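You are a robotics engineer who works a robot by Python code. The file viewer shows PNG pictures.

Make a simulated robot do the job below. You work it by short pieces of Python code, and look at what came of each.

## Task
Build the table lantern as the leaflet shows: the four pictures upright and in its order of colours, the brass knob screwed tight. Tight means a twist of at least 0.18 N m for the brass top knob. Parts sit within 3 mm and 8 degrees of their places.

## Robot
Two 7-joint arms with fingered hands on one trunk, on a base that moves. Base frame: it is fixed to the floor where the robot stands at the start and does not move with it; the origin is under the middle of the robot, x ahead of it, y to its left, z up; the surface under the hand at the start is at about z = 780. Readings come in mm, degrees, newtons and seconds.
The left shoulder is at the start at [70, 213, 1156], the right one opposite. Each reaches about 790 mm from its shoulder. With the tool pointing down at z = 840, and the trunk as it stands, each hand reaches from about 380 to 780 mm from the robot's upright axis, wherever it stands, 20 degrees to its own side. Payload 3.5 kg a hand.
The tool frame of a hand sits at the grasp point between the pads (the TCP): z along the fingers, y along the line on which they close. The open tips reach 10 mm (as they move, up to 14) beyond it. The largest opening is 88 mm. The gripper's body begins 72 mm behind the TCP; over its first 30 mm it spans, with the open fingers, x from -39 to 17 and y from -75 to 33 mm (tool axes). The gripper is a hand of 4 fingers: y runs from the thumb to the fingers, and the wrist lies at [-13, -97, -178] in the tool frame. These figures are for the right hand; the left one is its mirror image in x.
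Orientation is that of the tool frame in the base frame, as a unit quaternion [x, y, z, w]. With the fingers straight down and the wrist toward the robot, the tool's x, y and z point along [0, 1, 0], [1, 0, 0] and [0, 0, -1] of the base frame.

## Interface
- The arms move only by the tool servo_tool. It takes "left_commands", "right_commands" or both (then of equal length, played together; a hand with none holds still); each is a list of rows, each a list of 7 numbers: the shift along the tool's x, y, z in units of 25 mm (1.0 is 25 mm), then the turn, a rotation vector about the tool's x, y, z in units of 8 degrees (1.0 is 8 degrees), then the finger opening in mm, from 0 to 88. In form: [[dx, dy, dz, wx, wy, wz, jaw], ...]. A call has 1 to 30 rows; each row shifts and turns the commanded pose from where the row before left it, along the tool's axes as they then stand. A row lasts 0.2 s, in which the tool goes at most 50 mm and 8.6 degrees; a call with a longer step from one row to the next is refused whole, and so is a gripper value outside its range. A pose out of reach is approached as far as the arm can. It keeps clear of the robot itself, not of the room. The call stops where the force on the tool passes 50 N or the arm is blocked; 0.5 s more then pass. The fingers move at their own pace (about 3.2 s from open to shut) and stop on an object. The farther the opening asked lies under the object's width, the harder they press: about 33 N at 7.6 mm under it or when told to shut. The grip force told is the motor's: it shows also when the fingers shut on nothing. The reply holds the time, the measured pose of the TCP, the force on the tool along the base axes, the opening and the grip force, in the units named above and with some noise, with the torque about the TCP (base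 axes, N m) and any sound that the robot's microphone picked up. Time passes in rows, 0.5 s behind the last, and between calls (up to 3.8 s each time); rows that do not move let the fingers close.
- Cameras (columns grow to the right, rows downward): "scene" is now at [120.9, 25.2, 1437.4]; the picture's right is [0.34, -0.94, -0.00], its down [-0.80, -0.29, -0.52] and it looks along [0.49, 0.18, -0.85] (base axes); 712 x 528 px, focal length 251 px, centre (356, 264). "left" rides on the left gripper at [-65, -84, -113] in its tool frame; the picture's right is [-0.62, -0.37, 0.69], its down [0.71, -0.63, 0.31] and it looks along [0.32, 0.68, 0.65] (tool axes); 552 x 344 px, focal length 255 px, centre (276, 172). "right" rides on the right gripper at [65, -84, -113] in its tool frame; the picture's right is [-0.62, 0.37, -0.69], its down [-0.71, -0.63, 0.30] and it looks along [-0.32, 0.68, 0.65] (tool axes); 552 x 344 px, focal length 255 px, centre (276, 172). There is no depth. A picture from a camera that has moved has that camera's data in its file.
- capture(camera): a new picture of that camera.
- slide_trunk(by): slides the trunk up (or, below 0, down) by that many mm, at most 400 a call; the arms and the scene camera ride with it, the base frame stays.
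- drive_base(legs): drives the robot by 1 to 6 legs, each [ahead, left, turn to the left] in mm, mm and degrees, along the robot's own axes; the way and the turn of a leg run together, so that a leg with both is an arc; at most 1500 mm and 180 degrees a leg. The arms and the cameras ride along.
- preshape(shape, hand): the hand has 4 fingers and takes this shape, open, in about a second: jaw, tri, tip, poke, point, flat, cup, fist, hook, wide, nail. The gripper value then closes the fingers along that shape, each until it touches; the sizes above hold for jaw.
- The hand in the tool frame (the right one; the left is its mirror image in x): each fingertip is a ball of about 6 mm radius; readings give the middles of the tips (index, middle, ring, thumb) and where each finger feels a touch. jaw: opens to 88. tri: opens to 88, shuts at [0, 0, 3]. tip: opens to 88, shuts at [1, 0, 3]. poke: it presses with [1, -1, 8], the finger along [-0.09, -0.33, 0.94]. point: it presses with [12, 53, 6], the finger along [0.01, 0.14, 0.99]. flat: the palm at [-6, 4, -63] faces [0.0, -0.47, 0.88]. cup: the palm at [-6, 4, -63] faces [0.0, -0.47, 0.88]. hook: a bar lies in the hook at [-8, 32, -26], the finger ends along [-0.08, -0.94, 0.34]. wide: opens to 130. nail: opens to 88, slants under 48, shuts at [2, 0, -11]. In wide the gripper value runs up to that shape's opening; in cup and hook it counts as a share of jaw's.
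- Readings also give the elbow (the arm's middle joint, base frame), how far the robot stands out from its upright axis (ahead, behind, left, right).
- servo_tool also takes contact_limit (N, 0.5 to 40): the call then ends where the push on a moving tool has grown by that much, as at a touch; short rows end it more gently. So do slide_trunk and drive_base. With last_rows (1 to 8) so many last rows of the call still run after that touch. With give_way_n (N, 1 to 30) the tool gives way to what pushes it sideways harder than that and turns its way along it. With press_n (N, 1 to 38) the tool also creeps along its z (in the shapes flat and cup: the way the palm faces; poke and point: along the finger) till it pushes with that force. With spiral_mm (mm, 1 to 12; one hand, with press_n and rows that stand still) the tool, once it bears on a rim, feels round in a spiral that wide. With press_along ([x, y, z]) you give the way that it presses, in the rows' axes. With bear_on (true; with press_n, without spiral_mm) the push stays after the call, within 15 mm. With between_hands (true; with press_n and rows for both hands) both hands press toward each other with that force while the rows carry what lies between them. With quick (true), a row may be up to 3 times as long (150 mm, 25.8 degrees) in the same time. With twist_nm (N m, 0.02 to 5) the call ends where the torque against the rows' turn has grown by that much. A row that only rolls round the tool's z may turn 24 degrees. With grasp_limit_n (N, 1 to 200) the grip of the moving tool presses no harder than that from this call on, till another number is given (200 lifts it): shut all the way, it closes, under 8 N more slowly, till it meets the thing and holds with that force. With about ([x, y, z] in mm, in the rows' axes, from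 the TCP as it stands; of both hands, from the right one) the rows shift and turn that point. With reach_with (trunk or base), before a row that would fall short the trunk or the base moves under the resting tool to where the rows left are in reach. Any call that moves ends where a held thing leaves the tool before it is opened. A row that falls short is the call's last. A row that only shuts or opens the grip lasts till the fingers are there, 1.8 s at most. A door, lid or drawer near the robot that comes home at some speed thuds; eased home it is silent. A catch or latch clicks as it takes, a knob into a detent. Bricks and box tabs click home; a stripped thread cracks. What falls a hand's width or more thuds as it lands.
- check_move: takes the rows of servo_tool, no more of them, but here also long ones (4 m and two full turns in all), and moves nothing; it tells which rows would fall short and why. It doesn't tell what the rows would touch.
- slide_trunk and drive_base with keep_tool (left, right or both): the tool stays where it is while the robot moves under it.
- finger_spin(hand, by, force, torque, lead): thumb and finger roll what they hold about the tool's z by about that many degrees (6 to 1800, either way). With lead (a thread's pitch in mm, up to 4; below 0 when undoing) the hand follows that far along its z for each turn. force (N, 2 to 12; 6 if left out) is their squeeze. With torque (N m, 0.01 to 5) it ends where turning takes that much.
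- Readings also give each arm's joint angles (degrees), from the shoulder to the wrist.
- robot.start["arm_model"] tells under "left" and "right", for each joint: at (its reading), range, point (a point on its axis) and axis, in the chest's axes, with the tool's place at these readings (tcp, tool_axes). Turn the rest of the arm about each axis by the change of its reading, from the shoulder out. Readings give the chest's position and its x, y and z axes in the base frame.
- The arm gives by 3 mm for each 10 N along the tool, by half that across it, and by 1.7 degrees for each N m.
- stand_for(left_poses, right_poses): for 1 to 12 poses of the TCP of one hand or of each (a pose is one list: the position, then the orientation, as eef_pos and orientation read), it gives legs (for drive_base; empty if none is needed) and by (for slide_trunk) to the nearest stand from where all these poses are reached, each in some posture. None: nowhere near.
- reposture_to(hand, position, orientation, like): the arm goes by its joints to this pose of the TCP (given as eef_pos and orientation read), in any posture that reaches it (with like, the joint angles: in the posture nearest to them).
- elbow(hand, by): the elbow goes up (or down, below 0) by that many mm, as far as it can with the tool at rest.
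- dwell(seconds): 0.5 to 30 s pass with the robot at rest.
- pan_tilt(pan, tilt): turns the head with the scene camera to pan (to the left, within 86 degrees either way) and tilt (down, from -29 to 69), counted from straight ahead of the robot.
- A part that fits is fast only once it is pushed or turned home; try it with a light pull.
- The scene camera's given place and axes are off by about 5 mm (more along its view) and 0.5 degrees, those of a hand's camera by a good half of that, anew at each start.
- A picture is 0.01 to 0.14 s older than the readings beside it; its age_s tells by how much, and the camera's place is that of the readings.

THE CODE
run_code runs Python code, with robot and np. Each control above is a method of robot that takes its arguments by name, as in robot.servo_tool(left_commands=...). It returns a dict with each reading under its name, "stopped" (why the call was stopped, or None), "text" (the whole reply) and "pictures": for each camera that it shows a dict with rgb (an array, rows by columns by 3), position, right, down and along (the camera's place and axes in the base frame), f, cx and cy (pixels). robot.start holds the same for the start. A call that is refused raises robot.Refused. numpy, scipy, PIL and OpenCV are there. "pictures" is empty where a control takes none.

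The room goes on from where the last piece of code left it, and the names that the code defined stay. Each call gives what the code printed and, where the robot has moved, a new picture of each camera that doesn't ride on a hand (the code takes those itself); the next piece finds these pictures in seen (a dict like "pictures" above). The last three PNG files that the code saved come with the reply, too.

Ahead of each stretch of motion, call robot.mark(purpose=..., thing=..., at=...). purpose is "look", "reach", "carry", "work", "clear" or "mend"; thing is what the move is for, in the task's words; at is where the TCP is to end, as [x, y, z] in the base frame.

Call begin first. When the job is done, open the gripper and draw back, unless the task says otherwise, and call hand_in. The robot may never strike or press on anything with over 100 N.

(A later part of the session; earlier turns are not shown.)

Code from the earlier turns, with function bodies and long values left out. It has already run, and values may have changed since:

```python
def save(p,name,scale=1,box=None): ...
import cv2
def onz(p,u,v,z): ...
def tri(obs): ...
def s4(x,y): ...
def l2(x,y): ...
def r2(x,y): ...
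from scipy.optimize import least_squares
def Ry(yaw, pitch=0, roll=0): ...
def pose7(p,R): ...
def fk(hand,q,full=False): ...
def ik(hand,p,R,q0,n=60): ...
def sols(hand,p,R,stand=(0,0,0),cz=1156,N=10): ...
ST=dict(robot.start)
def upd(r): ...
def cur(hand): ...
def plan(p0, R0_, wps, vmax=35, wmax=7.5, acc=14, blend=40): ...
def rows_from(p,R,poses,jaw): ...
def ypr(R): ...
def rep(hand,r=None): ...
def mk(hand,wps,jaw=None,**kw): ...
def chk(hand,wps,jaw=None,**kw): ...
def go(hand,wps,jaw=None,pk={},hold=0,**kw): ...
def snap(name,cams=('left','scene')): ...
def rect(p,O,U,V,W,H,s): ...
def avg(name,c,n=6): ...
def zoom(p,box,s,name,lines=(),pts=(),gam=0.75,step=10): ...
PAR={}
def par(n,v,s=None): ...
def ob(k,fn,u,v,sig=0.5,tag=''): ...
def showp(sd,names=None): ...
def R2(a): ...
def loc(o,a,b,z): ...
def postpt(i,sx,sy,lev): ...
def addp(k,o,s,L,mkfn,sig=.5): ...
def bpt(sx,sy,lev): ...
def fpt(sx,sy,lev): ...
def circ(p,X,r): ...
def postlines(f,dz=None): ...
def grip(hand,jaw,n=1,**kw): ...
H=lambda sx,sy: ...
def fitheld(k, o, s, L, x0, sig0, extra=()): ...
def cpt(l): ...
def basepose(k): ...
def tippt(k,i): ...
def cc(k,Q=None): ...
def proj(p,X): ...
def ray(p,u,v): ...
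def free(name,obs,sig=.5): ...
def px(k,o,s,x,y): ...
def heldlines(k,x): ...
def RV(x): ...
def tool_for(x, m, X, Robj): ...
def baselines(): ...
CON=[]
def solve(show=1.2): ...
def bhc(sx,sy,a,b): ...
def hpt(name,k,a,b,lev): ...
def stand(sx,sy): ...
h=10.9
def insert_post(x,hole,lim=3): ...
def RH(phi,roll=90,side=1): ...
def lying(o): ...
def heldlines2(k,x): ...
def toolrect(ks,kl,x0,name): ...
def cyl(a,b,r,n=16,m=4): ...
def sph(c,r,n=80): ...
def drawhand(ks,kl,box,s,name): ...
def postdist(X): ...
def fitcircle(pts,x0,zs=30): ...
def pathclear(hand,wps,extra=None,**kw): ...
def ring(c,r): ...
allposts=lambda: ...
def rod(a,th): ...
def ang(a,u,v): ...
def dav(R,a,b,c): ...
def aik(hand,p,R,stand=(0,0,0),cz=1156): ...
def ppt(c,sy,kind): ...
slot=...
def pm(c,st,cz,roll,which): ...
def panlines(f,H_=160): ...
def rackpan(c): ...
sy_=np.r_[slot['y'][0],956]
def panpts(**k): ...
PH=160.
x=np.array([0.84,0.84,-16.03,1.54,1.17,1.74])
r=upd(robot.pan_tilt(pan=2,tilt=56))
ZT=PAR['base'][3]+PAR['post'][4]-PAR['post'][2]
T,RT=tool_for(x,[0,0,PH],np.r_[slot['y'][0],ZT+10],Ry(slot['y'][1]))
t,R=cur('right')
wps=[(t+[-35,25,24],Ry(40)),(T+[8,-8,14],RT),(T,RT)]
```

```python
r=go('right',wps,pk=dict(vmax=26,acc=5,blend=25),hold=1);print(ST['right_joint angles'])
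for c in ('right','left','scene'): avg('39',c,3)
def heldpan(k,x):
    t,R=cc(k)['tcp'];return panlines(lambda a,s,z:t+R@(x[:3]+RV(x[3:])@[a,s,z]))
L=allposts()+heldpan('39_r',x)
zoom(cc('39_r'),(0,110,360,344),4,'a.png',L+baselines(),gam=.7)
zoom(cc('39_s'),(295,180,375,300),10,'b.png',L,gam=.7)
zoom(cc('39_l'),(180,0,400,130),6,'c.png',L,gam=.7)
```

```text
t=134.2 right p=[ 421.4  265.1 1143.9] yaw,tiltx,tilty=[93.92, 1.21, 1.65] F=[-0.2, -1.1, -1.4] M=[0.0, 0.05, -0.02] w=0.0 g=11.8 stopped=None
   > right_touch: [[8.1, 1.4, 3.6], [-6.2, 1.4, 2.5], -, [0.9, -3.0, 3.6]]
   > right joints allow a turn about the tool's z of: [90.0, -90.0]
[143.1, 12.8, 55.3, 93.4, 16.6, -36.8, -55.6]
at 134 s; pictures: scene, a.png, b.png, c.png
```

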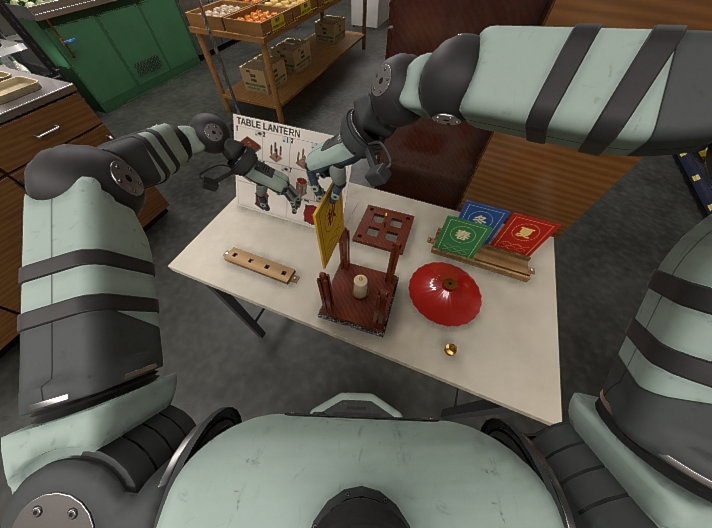

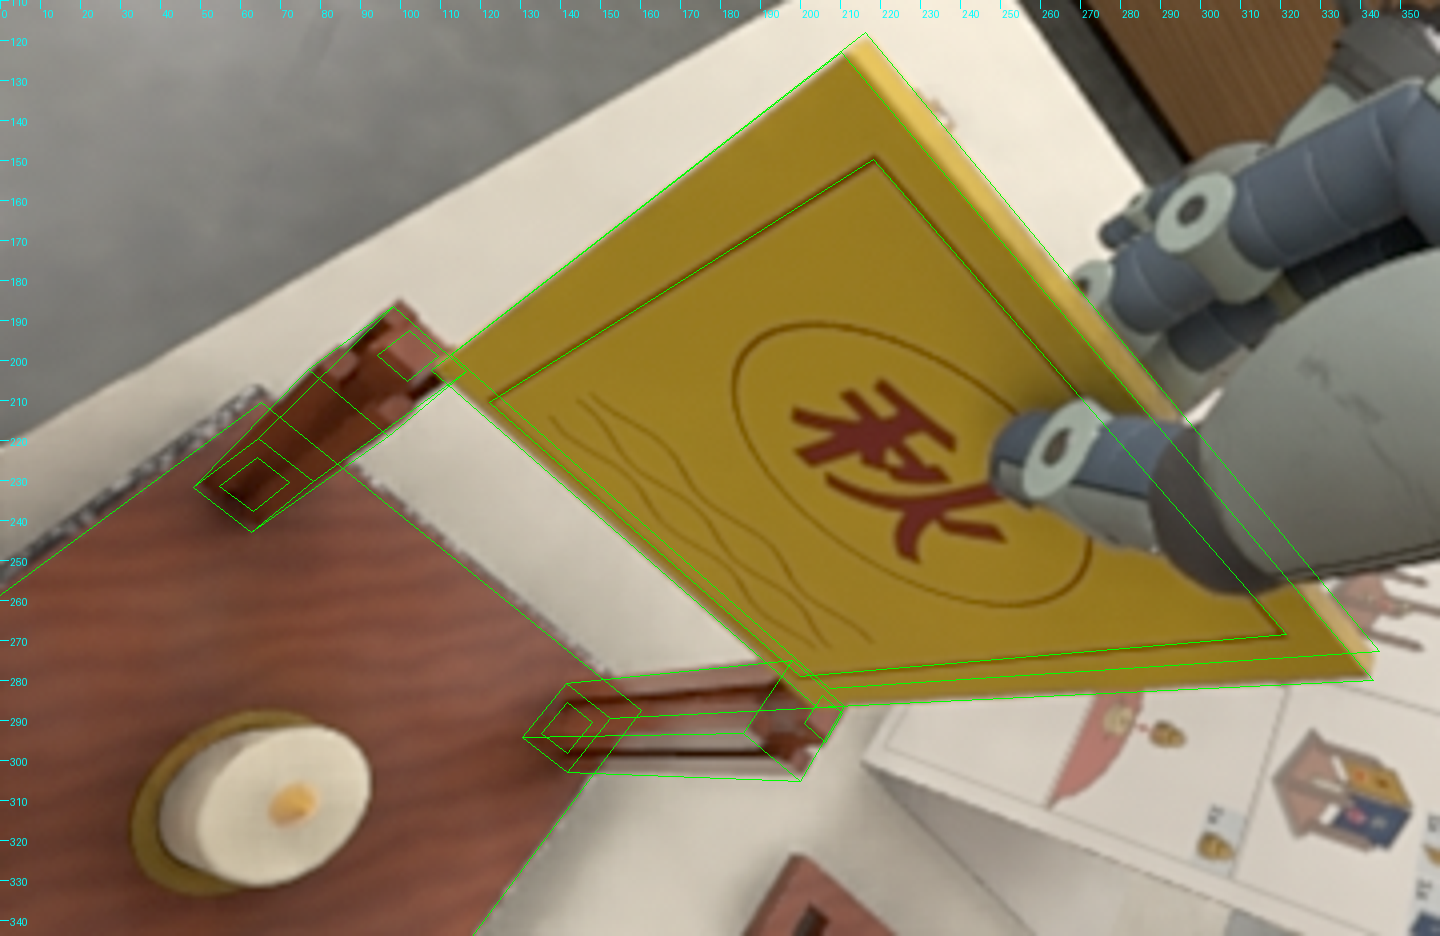

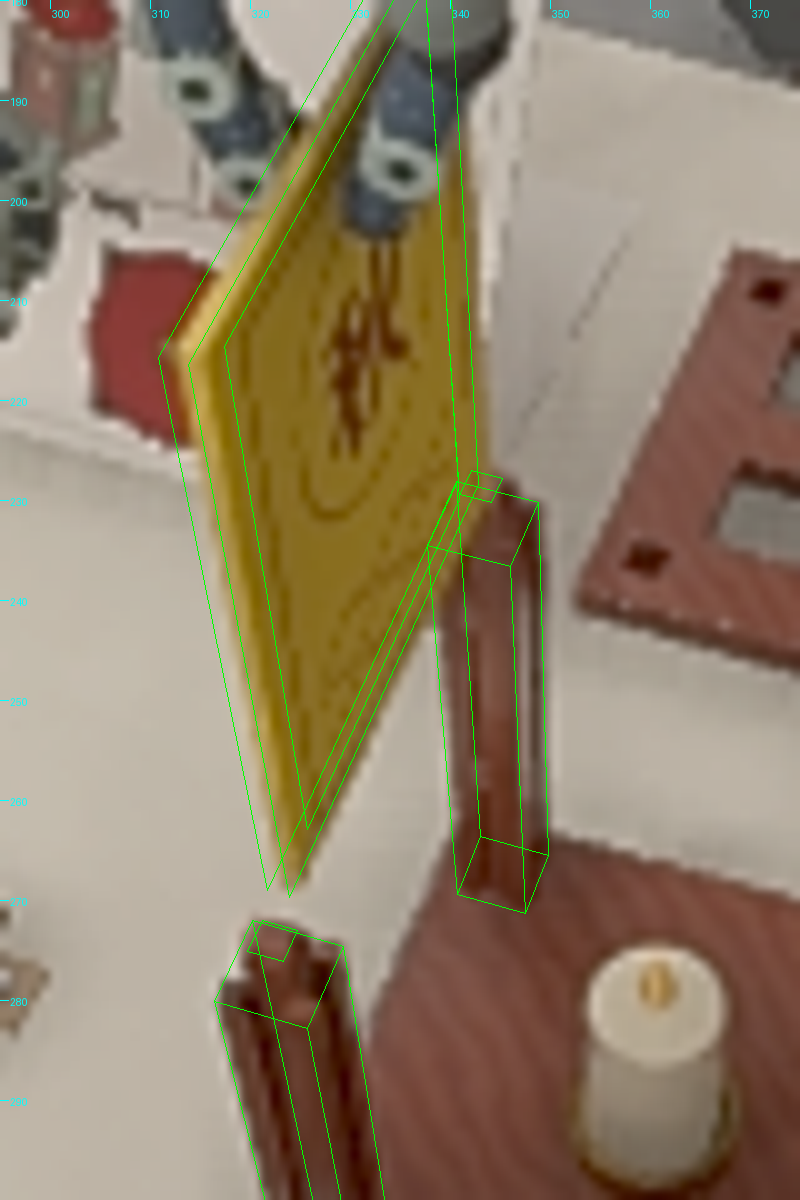

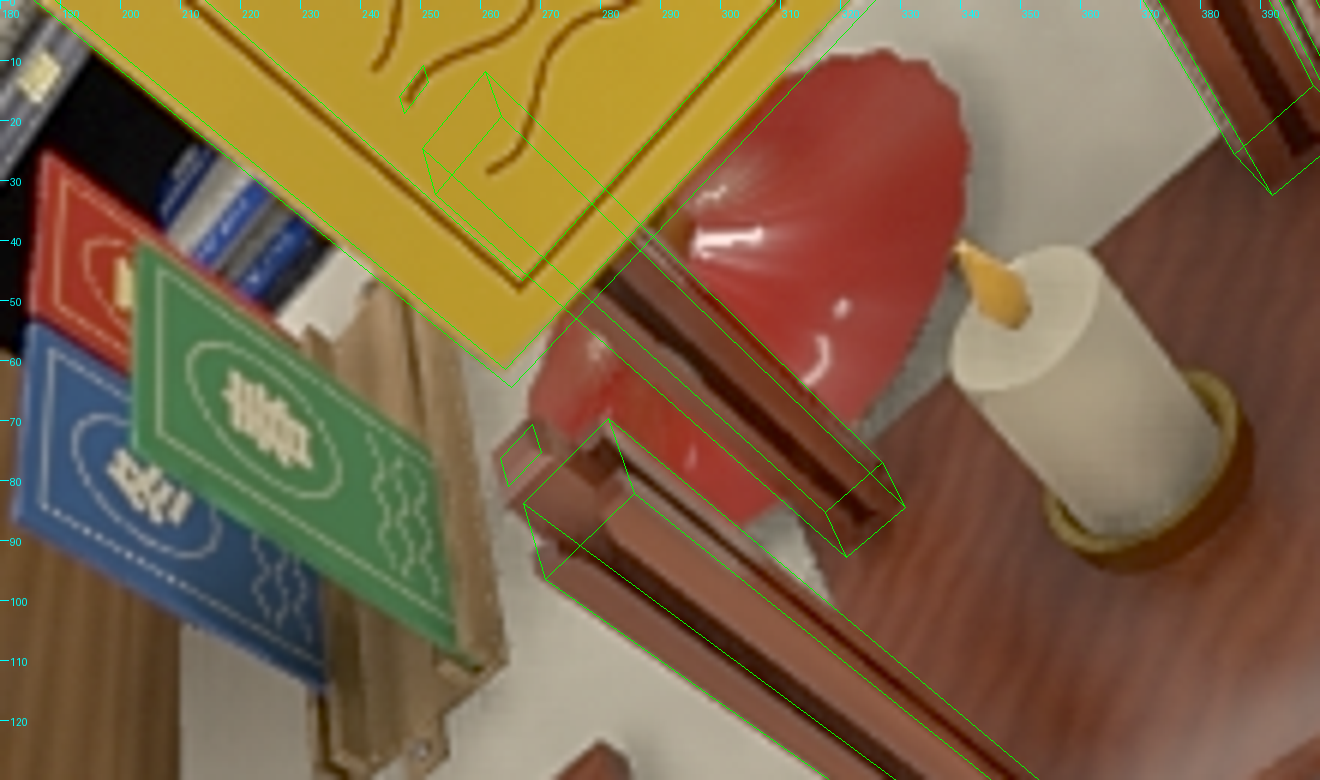

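```python
zoom(cc('39_r'),(65,175,135,230),16,'a.png',gam=.6,step=5)
zoom(cc('39_r'),(165,260,235,315),16,'b.png',gam=.6,step=5)
zoom(cc('39_s'),(305,205,355,290),14,'c.png',gam=.6,step=5)
```

```text
at 134 s; pictures: a.png, b.png, c.png
```

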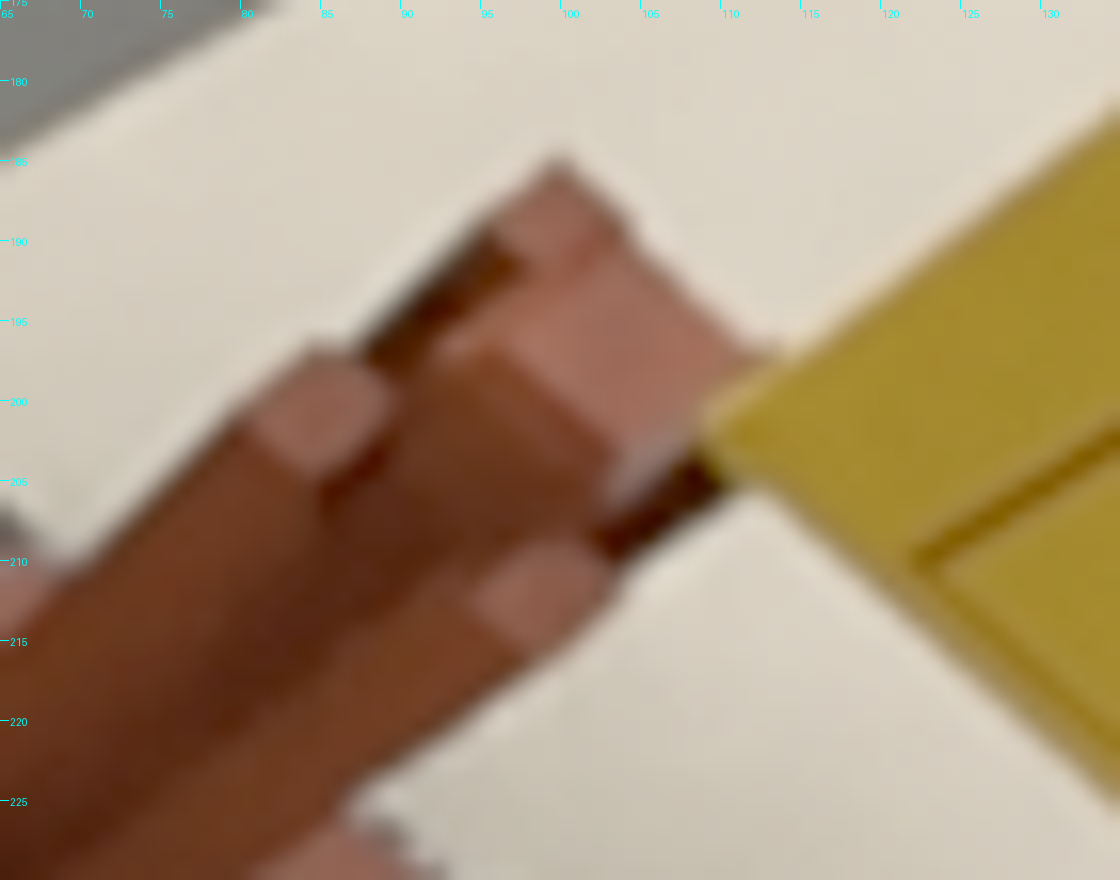

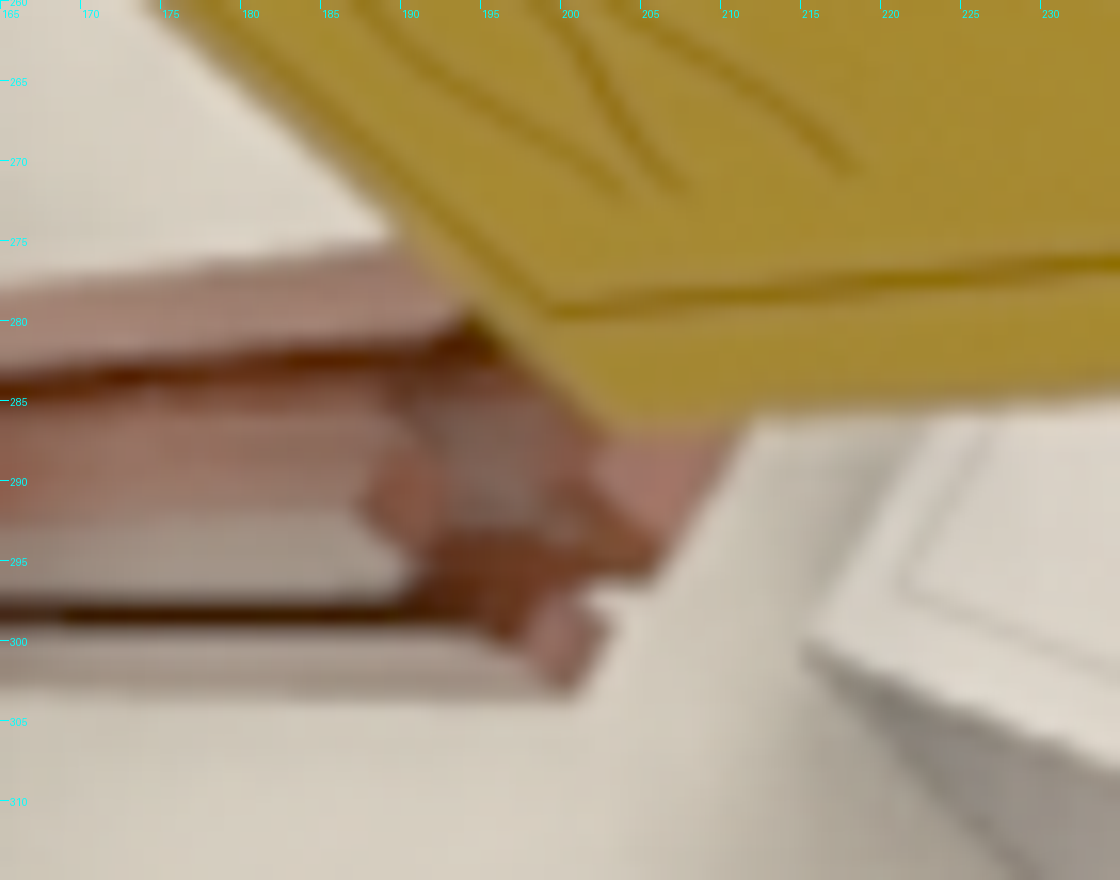

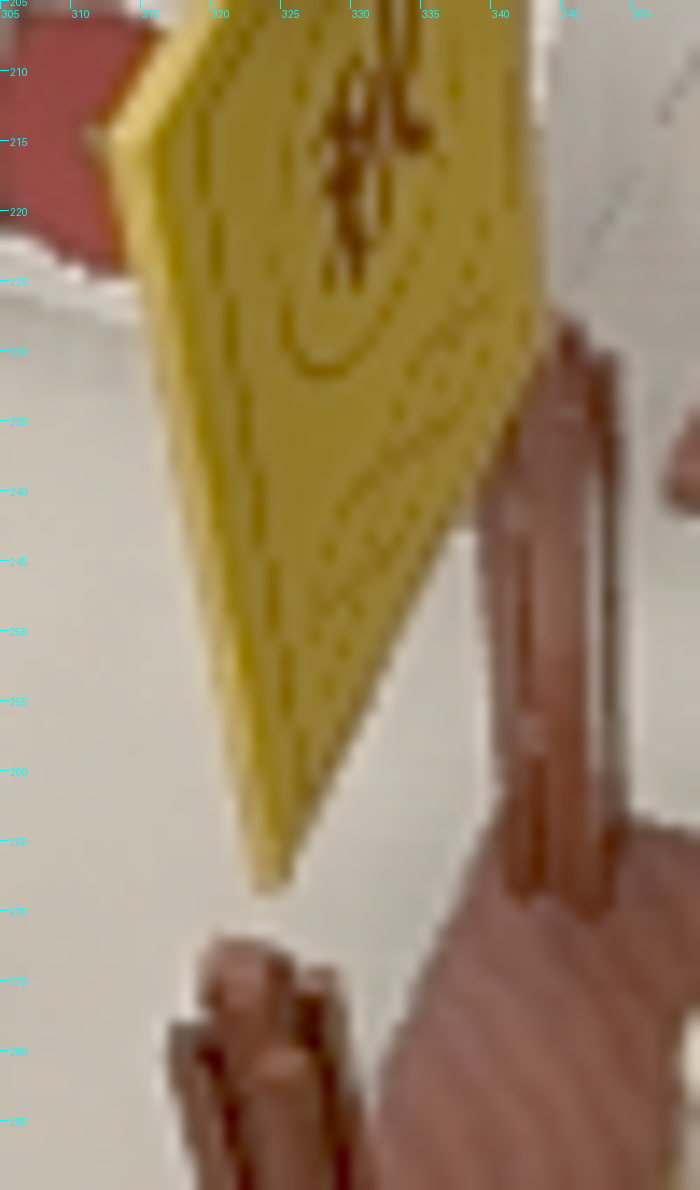

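```python
def spt(sx,sy,a,b,lev):
    def fn(Q):
        d=Q['dims'][0];W,c,zb,zs,zt=Q['post'];hh=[W,W,c][lev]/2
        return loc(Q['base'],sx*d+a*hh,sy*d+b*hh,Q['base'][3]+[0,zs-zb,zt-zb][lev])
    return fn
def hpan(name,k,a,s,lev):
    # a,s: signs across and through; lev: 0/1 outer top/bottom, 2/3 printed frame top/bottom
    def fn(Q):
        yaw,zt,fw,ft,pw,th=Q['pan'];x=Q[name];t,R=(Q['_C'][k] if '_C' in Q else cc(k,Q))['tcp']
        return t+R@(x[:3]+cv2.Rodrigues(np.radians(x[3:]))[0]@[a*(pw if lev<2 else fw),s*th,[0,160,ft,160-ft][lev]])
    return fn
addp('39_r',(65,175),16,[(-1,1,-1,1,1,560,148),(-1,1,-1,-1,1,243,420),(-1,1,1,-1,1,525,652),(-1,1,1,-1,2,612,440),(-1,1,-1,-1,2,495,345)],spt)
addp('39_r',(165,260),16,[(1,1,-1,-1,1,357,505),(1,1,1,-1,1,572,706)],spt)
addp('39_r',(0,110),4,[(-1,1,2,806,858)],fpt,.7)
addp('39_s',(305,205),14,[(-1,1,0,0,2,235,962)],spt,.4)
addp('39_s',(295,180),10,[(1,1,0,768,290),(-1,1,0,646,558)],fpt,.25)
addp('39_l',(180,0),6,[(1,1,-1,-1,1,607,414),(1,1,1,1,1,545,580),(1,1,0,0,2,520,452)],spt)
addp('39_l',(180,0),6,[('g',1,0,155,432),('g',-1,0,160,272),('b',1,0,42,508),('b',-1,0,53,346),('r',-1,0,62,180)],ppt,.5)
par('held39',x,[20,20,20,10,10,10]);A=('held39','39_r')
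addp('39_r',(0,110),4,[A+a for a in [(1,-1,2,874,157),(-1,-1,2,1287,634)]],hpan,.4)
addp('39_r',(65,175),16,[A+a for a in [(1,-1,3,921,562),(1,-1,1,693,438)]],hpan,.4)
addp('39_r',(165,260),16,[A+a for a in [(-1,-1,3,553,314),(-1,-1,1,618,432)]],hpan,.4)
addp('39_s',(305,205),14,[A+a for a in [(1,1,1,252,893),(1,-1,1,283,896),(1,1,0,105,145),(1,-1,0,150,155),(-1,-1,1,553,325)]],hpan,.5)
addp('39_l',(180,0),6,[A+a for a in [(-1,1,3,520,287),(-1,1,1,501,368)]],hpan,.5)
CON.append(lambda Q:(Q['held39'][1]+0.5)/0.6)
sd=solve(1.5);showp(sd,['cam_r','cam_s','base','dims','post','pan','held39','pic_39_r','pic_39_l'])
x=PAR['held39'].copy();d=PAR['dims'][0];yb=PAR['base'][2]
slot=dict(y=(loc(PAR['base'],0,d,0)[:2],yb+90),b=(loc(PAR['base'],d,0,0)[:2],yb),r=(loc(PAR['base'],-d,0,0)[:2],yb),g=(loc(PAR['base'],0,-d,0)[:2],yb+90))
t,R=cc('39_r')['tcp'];print('tcp fit',t,'read',cur('right')[0],'bottom',t+R@(x[:3]+RV(x[3:])@[0,0,160]),ypr(R@RV(x[3:])),slot['y'])
```

```text
cost 258.1 n 502
  out 3_l postpt(3, -1, -1, 1) [291.  220.6] [-1.1 -1.3]
  out 0_r ppt('g', -1, -1) [235.3 158.6] [ 0.9 -0.8]
  out 39_r spt(-1, 1, -1, -1, 1) [ 80.2 201.2] [-1.3 -1.2]
cam_r [-2.65, 1.99, -0.4, 0.18, -0.12, 0.06] +- [0.7, 0.6, 1.0, 0.1, 0.1, 0.1]
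cam_s [-4.87, -0.96, -11.23, -0.4, 0.26, -0.29] +- [1.3, 1.3, 3.7, 0.1, 0.1, 0.1]
base [423.94, 198.38, 2.01, 813.16] +- [0.4, 0.4, 0.1, 1.0]
dims [68.02, 87.38, 87.12, 69.84] +- [0.1, 0.2, 0.3, 0.8]
post [21.74, 8.2, 794.82, 957.09, 970.99] +- [0.1, 0.1, 1.3, 1.0, 1.0]
pan [-2.28, 946.59, 48.23, 8.09, 60.63, 2.58] +- [0.2, 0.8, 0.1, 0.2, 0.2, 0.1]
held39 [1.66, -0.49, -17.12, 1.55, 1.1, 2.06] +- [0.5, 0.4, 0.9, 0.2, 0.1, 0.2]
pic_39_r [-0.04, 0.56, -0.31, -0.02, -0.01, -0.03] +- [0.4, 0.5, 0.5, 0.1, 0.1, 0.1]
pic_39_l [0.01, 0.03, 0.07, 0.02, 0.01, 0.02] +- [0.4, 0.4, 0.5, 0.1, 0.1, 0.1]
tcp fit [ 421.7  264.5 1143.9] read [ 421.4  265.1 1143.9] bottom [ 420.3  263.5 1000.9] [91.8  0.2  0. ] (array([421.6, 266.4]), np.float64(92.01080870247574))
at 134 s; pictures: none, as the robot has not moved
```

```python
t,R=cur('right');e=np.array([1.3,2.8,0])
r=go('right',[(t+e+[0,0,-8],R),(t+e+[0,0,-38],R)],pk=dict(vmax=3.5,acc=3.5,blend=1),contact_limit=2)
for c in ('right','left','scene'): avg('40',c,3)
L=allposts()+heldpan('40_r',x)
zoom(cc('40_r'),(40,160,260,320),7,'a.png',L,gam=.7)
zoom(cc('40_s'),(305,205,365,300),12,'b.png',gam=.7)
zoom(cc('40_l'),(220,30,340,130),9,'c.png',gam=.7)
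```

```text
t=137.3 right p=[ 422.9  269.5 1110. ] yaw,tiltx,tilty=[93.92, 1.32, 1.65] F=[-1.0, -0.5, 1.3] M=[0.0, -0.02, -0.02] w=0.5 g=12.0 stopped=stopped in row 12 (right hand): the force on the tool changed by as much as was asked; the commanded pose now lies on the row's line, as far along as the tool got
   > right_touch: [[6.1, 2.1, 3.6], [-7.9, 2.3, 3.5], -, [0.9, -3.2, 2.2]]
   > right joints allow a turn about the tool's z of: [90.0, -100.0]
   > stopped in row 12 (right hand): the force on the tool changed by as much as was asked; the commanded pose now lies on the row's line, as far along as the tool got
at 137 s; pictures: scene, a.png, b.png, c.png
```

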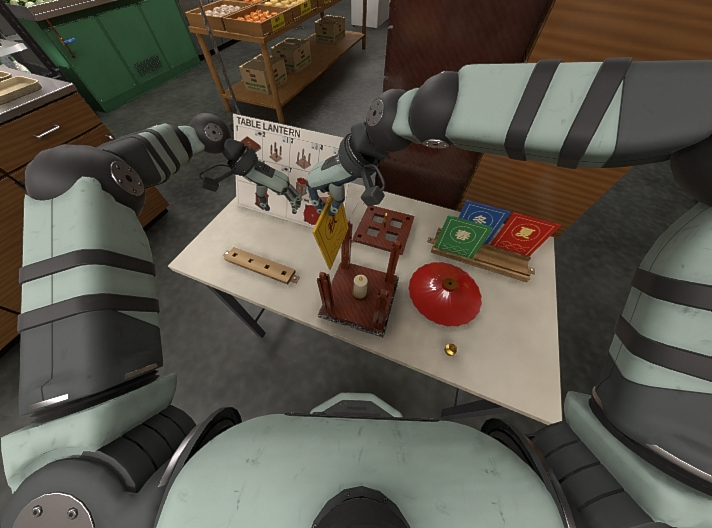

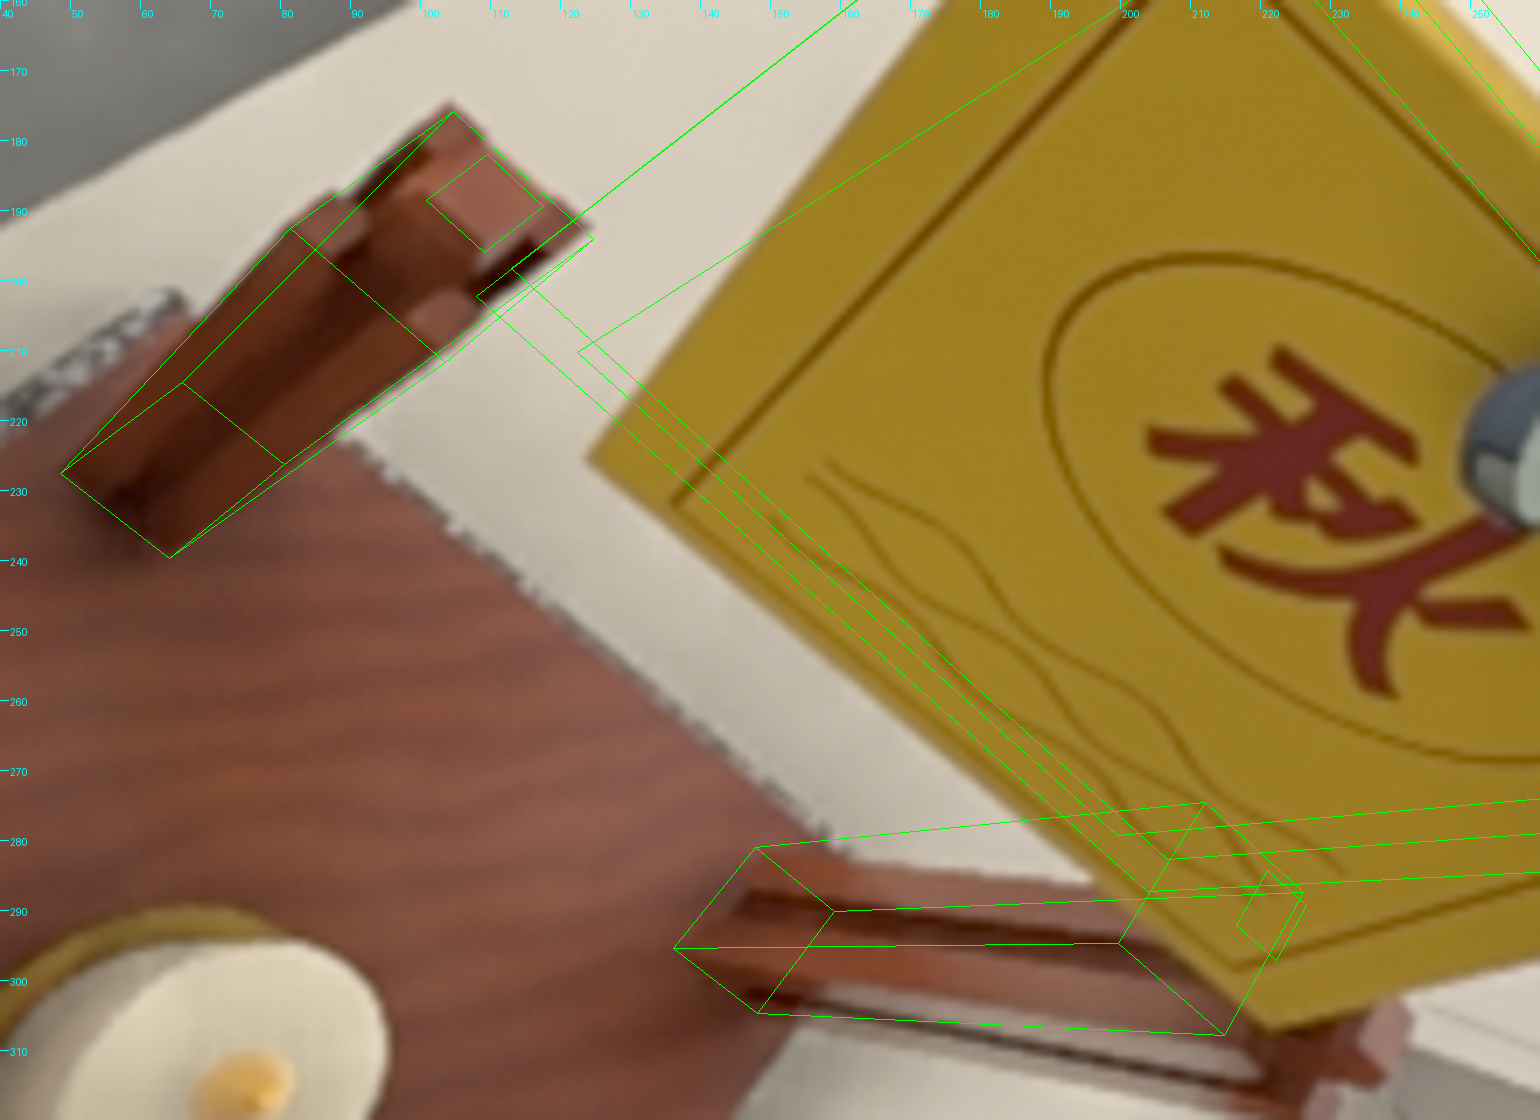

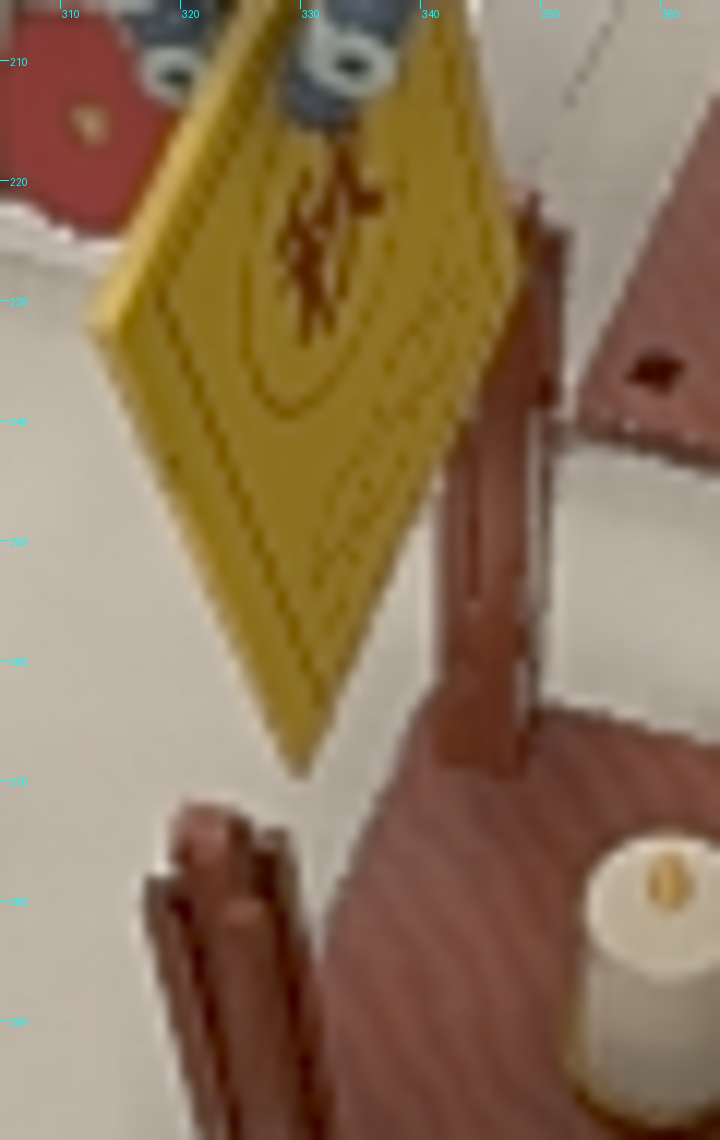

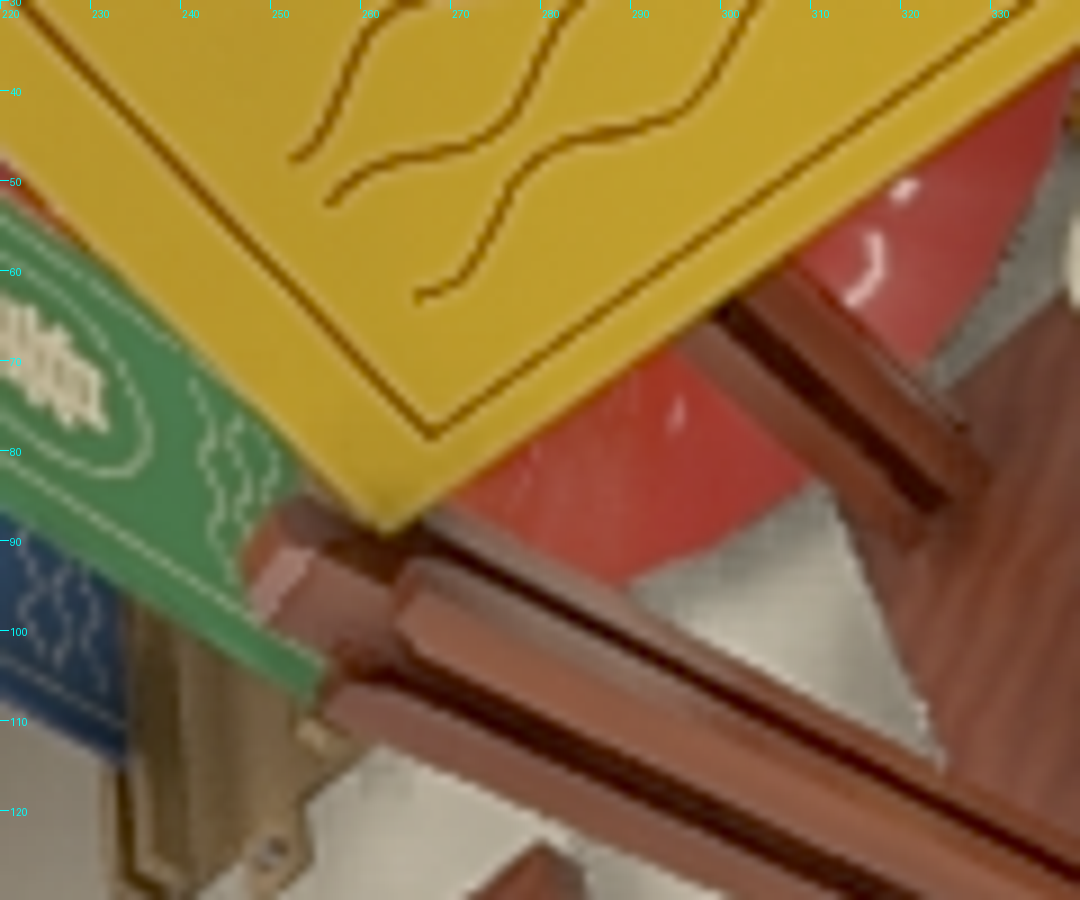

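```python
zoom(cc('40_r'),(90,90,380,344),5,'a.png',gam=.7)
zoom(cc('40_l'),(220,30,400,180),8,'b.png',stand(1,1),gam=.7)
```

```text
at 137 s; pictures: a.png, b.png
```

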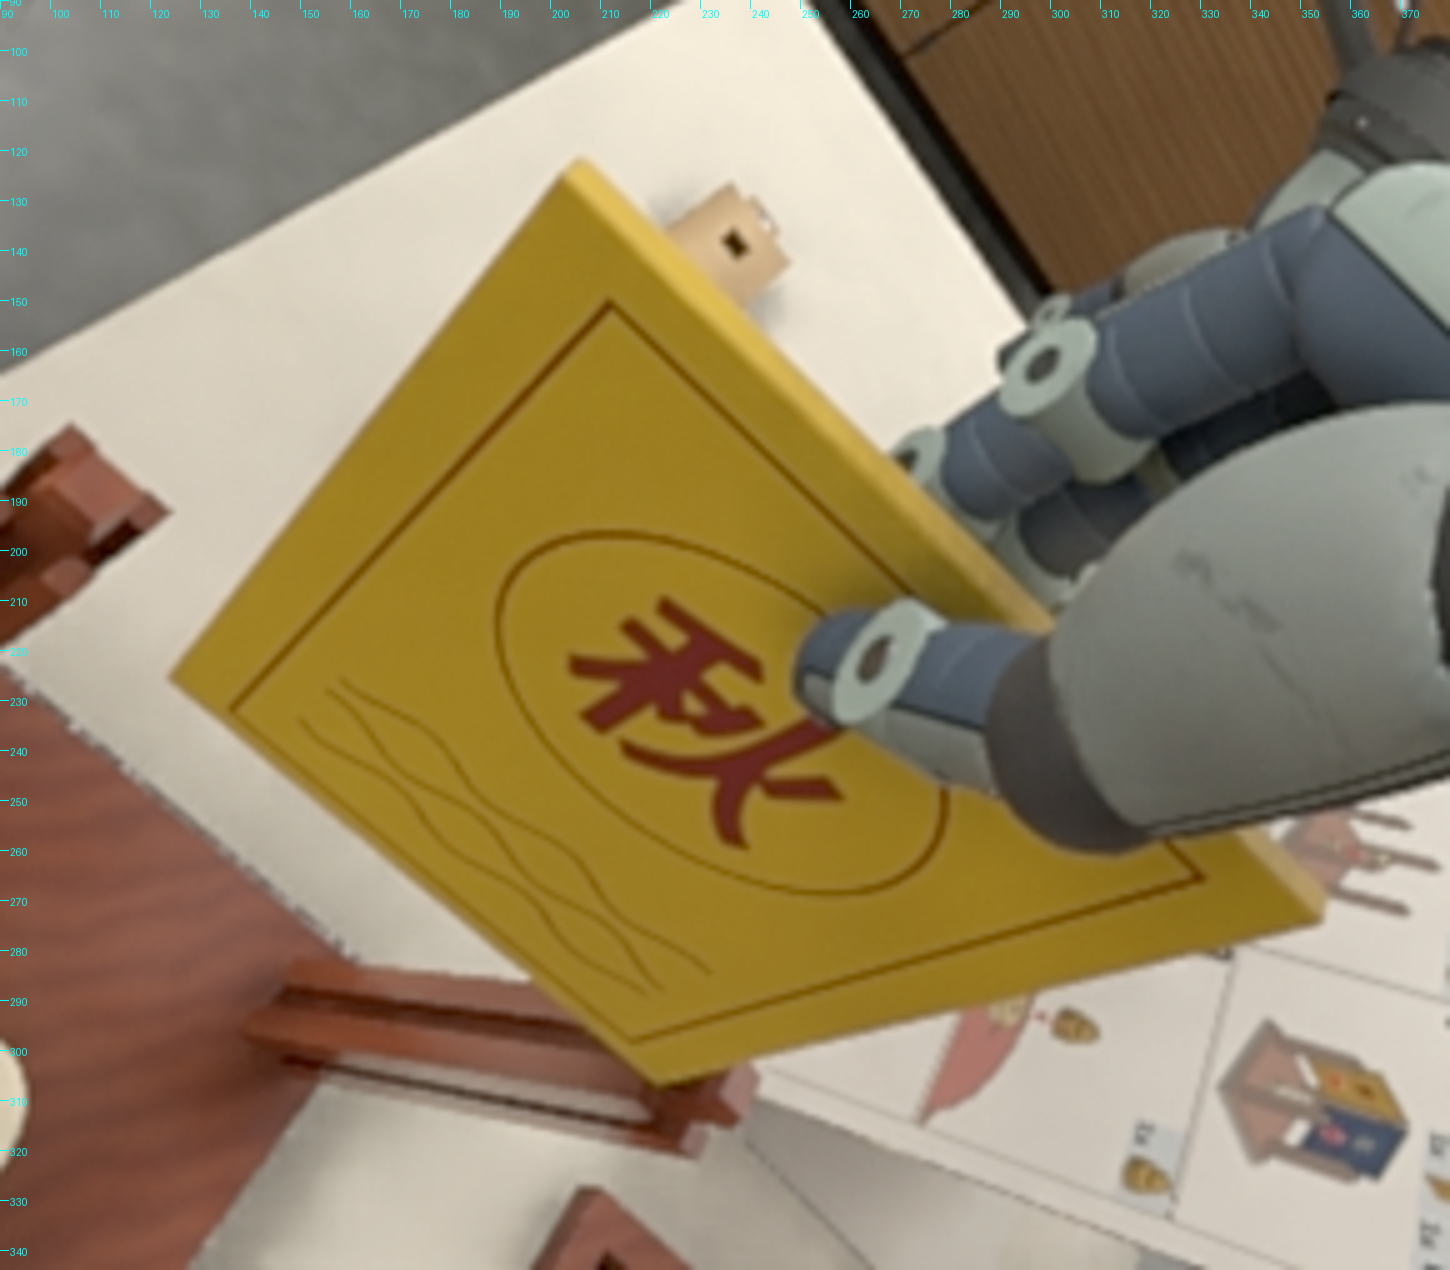

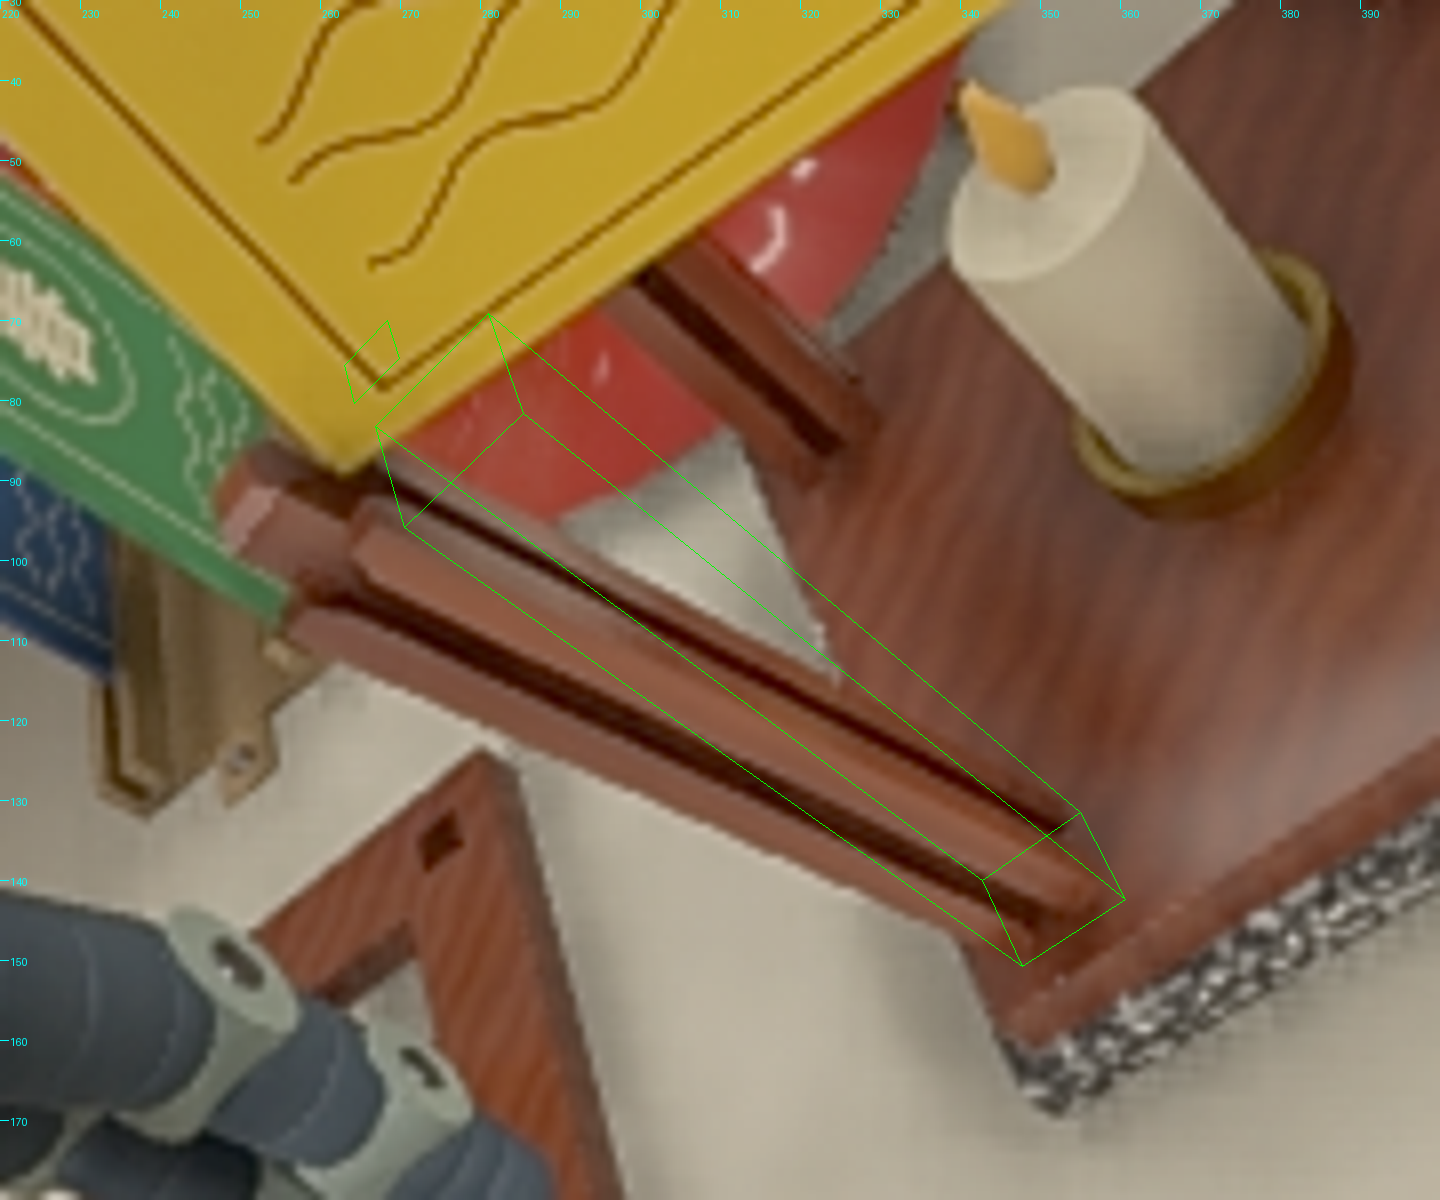

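```python
yaw_,zt,fw,ft,pw,th=PAR['pan']
ex=[('40_l',(-fw,th,160-ft),220+385/8,30+388/8),('40_l',(-pw,th,160),220+343/8,30+477/8),('40_s',(pw,0,160),305+301/12,205+780/12),('40_s',(-pw,-th,160),305+530/12,205+255/12)]
x40=fitheld('40_r',(90,90),5,panpts(TL=(609,304),TR=(1204,879),BL=(231,709),BR=(632,1043),oBL=(167,678),oBR=(659,1088),oTL=(582,155),oTR=(1320,922)),np.array([1.6,-.5,-17,0,-10,0]),np.array([3,.6,3,5,10,10.]),ex)
t,R=cc('40_r')['tcp'];cor=t+R@(x40[:3]+RV(x40[3:])@[-pw,0,160]);print('far corner',cor,'near',t+R@(x40[:3]+RV(x40[3:])@[pw,0,160]))
H=lambda sx,sy: bpt(sx,sy,0)(PAR)
PO=[(px('40_l',(220,30),8,287,632),(h,h,162.2)),(px('40_l',(220,30),8,383,524),(-h,h,162.2)),(px('40_l',(220,30),8,228,478),(0,0,176)),(px('40_r',(90,90),5,699,1161),(h,-h,162.2)),(px('40_r',(90,90),5,738,1088),(0,0,176)),(px('40_s',(305,205),12,574,232),(h,-h,162.2))]
W_=lambda q,m:H(1,1)+[0,0,q[3]]+RV([q[0],q[1],0])@RV([0,0,q[2]])@np.array(m)
rr=least_squares(lambda q:np.r_[np.concatenate([proj(cc(k),W_(q,m))-[u,v] for (k,u,v),m in PO]),(q[2]-2)/3,(q[3]-1.5)/2],[0,8,2,1]);print(rr.x,rr.fun,W_(rr.x,[0,0,176]))
q=rr.x;print('corner in post frame',(RV([q[0],q[1],0])@RV([0,0,q[2]])).T@(cor-H(1,1)-[0,0,q[3]]))
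```

```text
held [4.26, 1.52, -16.52, 4.17, -8.31, 3.61] res [-0.4, 0.0, -0.5, -0.5, 0.5, 0.7, 0.1, -0.2, -0.1, 0.7, 0.1, -0.5, 0.0, -0.1, 0.6, 1.2, -0.1, -0.6, 0.3, -0.4, -0.7, -0.2, -1.0, 1.3]
far corner [504.9 264.4 979.1] near [385.4 263.7 958.6]
[0.2 8.2 1.7 2.9] [ 0.   0.2 -0.5 -0.7  0.9  0.7 -0.7  0.3  0.5 -0.1 -0.4 -0.5 -0.1  0.7] [514.7 268.  990.2]
corner in post frame [ -8.2  -3.4 163.6]
at 137 s; pictures: none, as the robot has not moved
```

```python
t,R=cur('right')
robot.mark(purpose='mend',thing='yellow picture and leaning post',at=(t+[-6,0,46]).tolist())
r=go('right',[(t+[-13,-0.5,0.5],R),(t+[-12,0,14],R),(t+[-6,0,46],R)],pk=dict(vmax=7,acc=2,blend=3),hold=1)
for c in ('right','left','scene'): avg('41',c,3)
zoom(cc('41_r'),(40,90,380,344),4,'a.png',allposts()+heldpan('41_r',x40),gam=.7)
zoom(cc('41_l'),(200,0,420,180),6,'b.png',allposts()+heldpan('41_r',x40),gam=.7)
```

```text
t=139.9 right p=[ 418.5  267.9 1154.2] yaw,tiltx,tilty=[93.92, 1.21, 1.65] F=[-0.1, 0.1, -0.5] M=[-0.01, 0.04, 0.03] w=0.0 g=12.2 stopped=None
   > right_touch: [[6.5, 1.3, 2.9], [-7.7, 1.7, 4.6], -, [-0.5, -2.6, 2.8]]
   > right joints allow a turn about the tool's z of: [90.0, -90.0]
at 140 s; pictures: scene, a.png, b.png
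```

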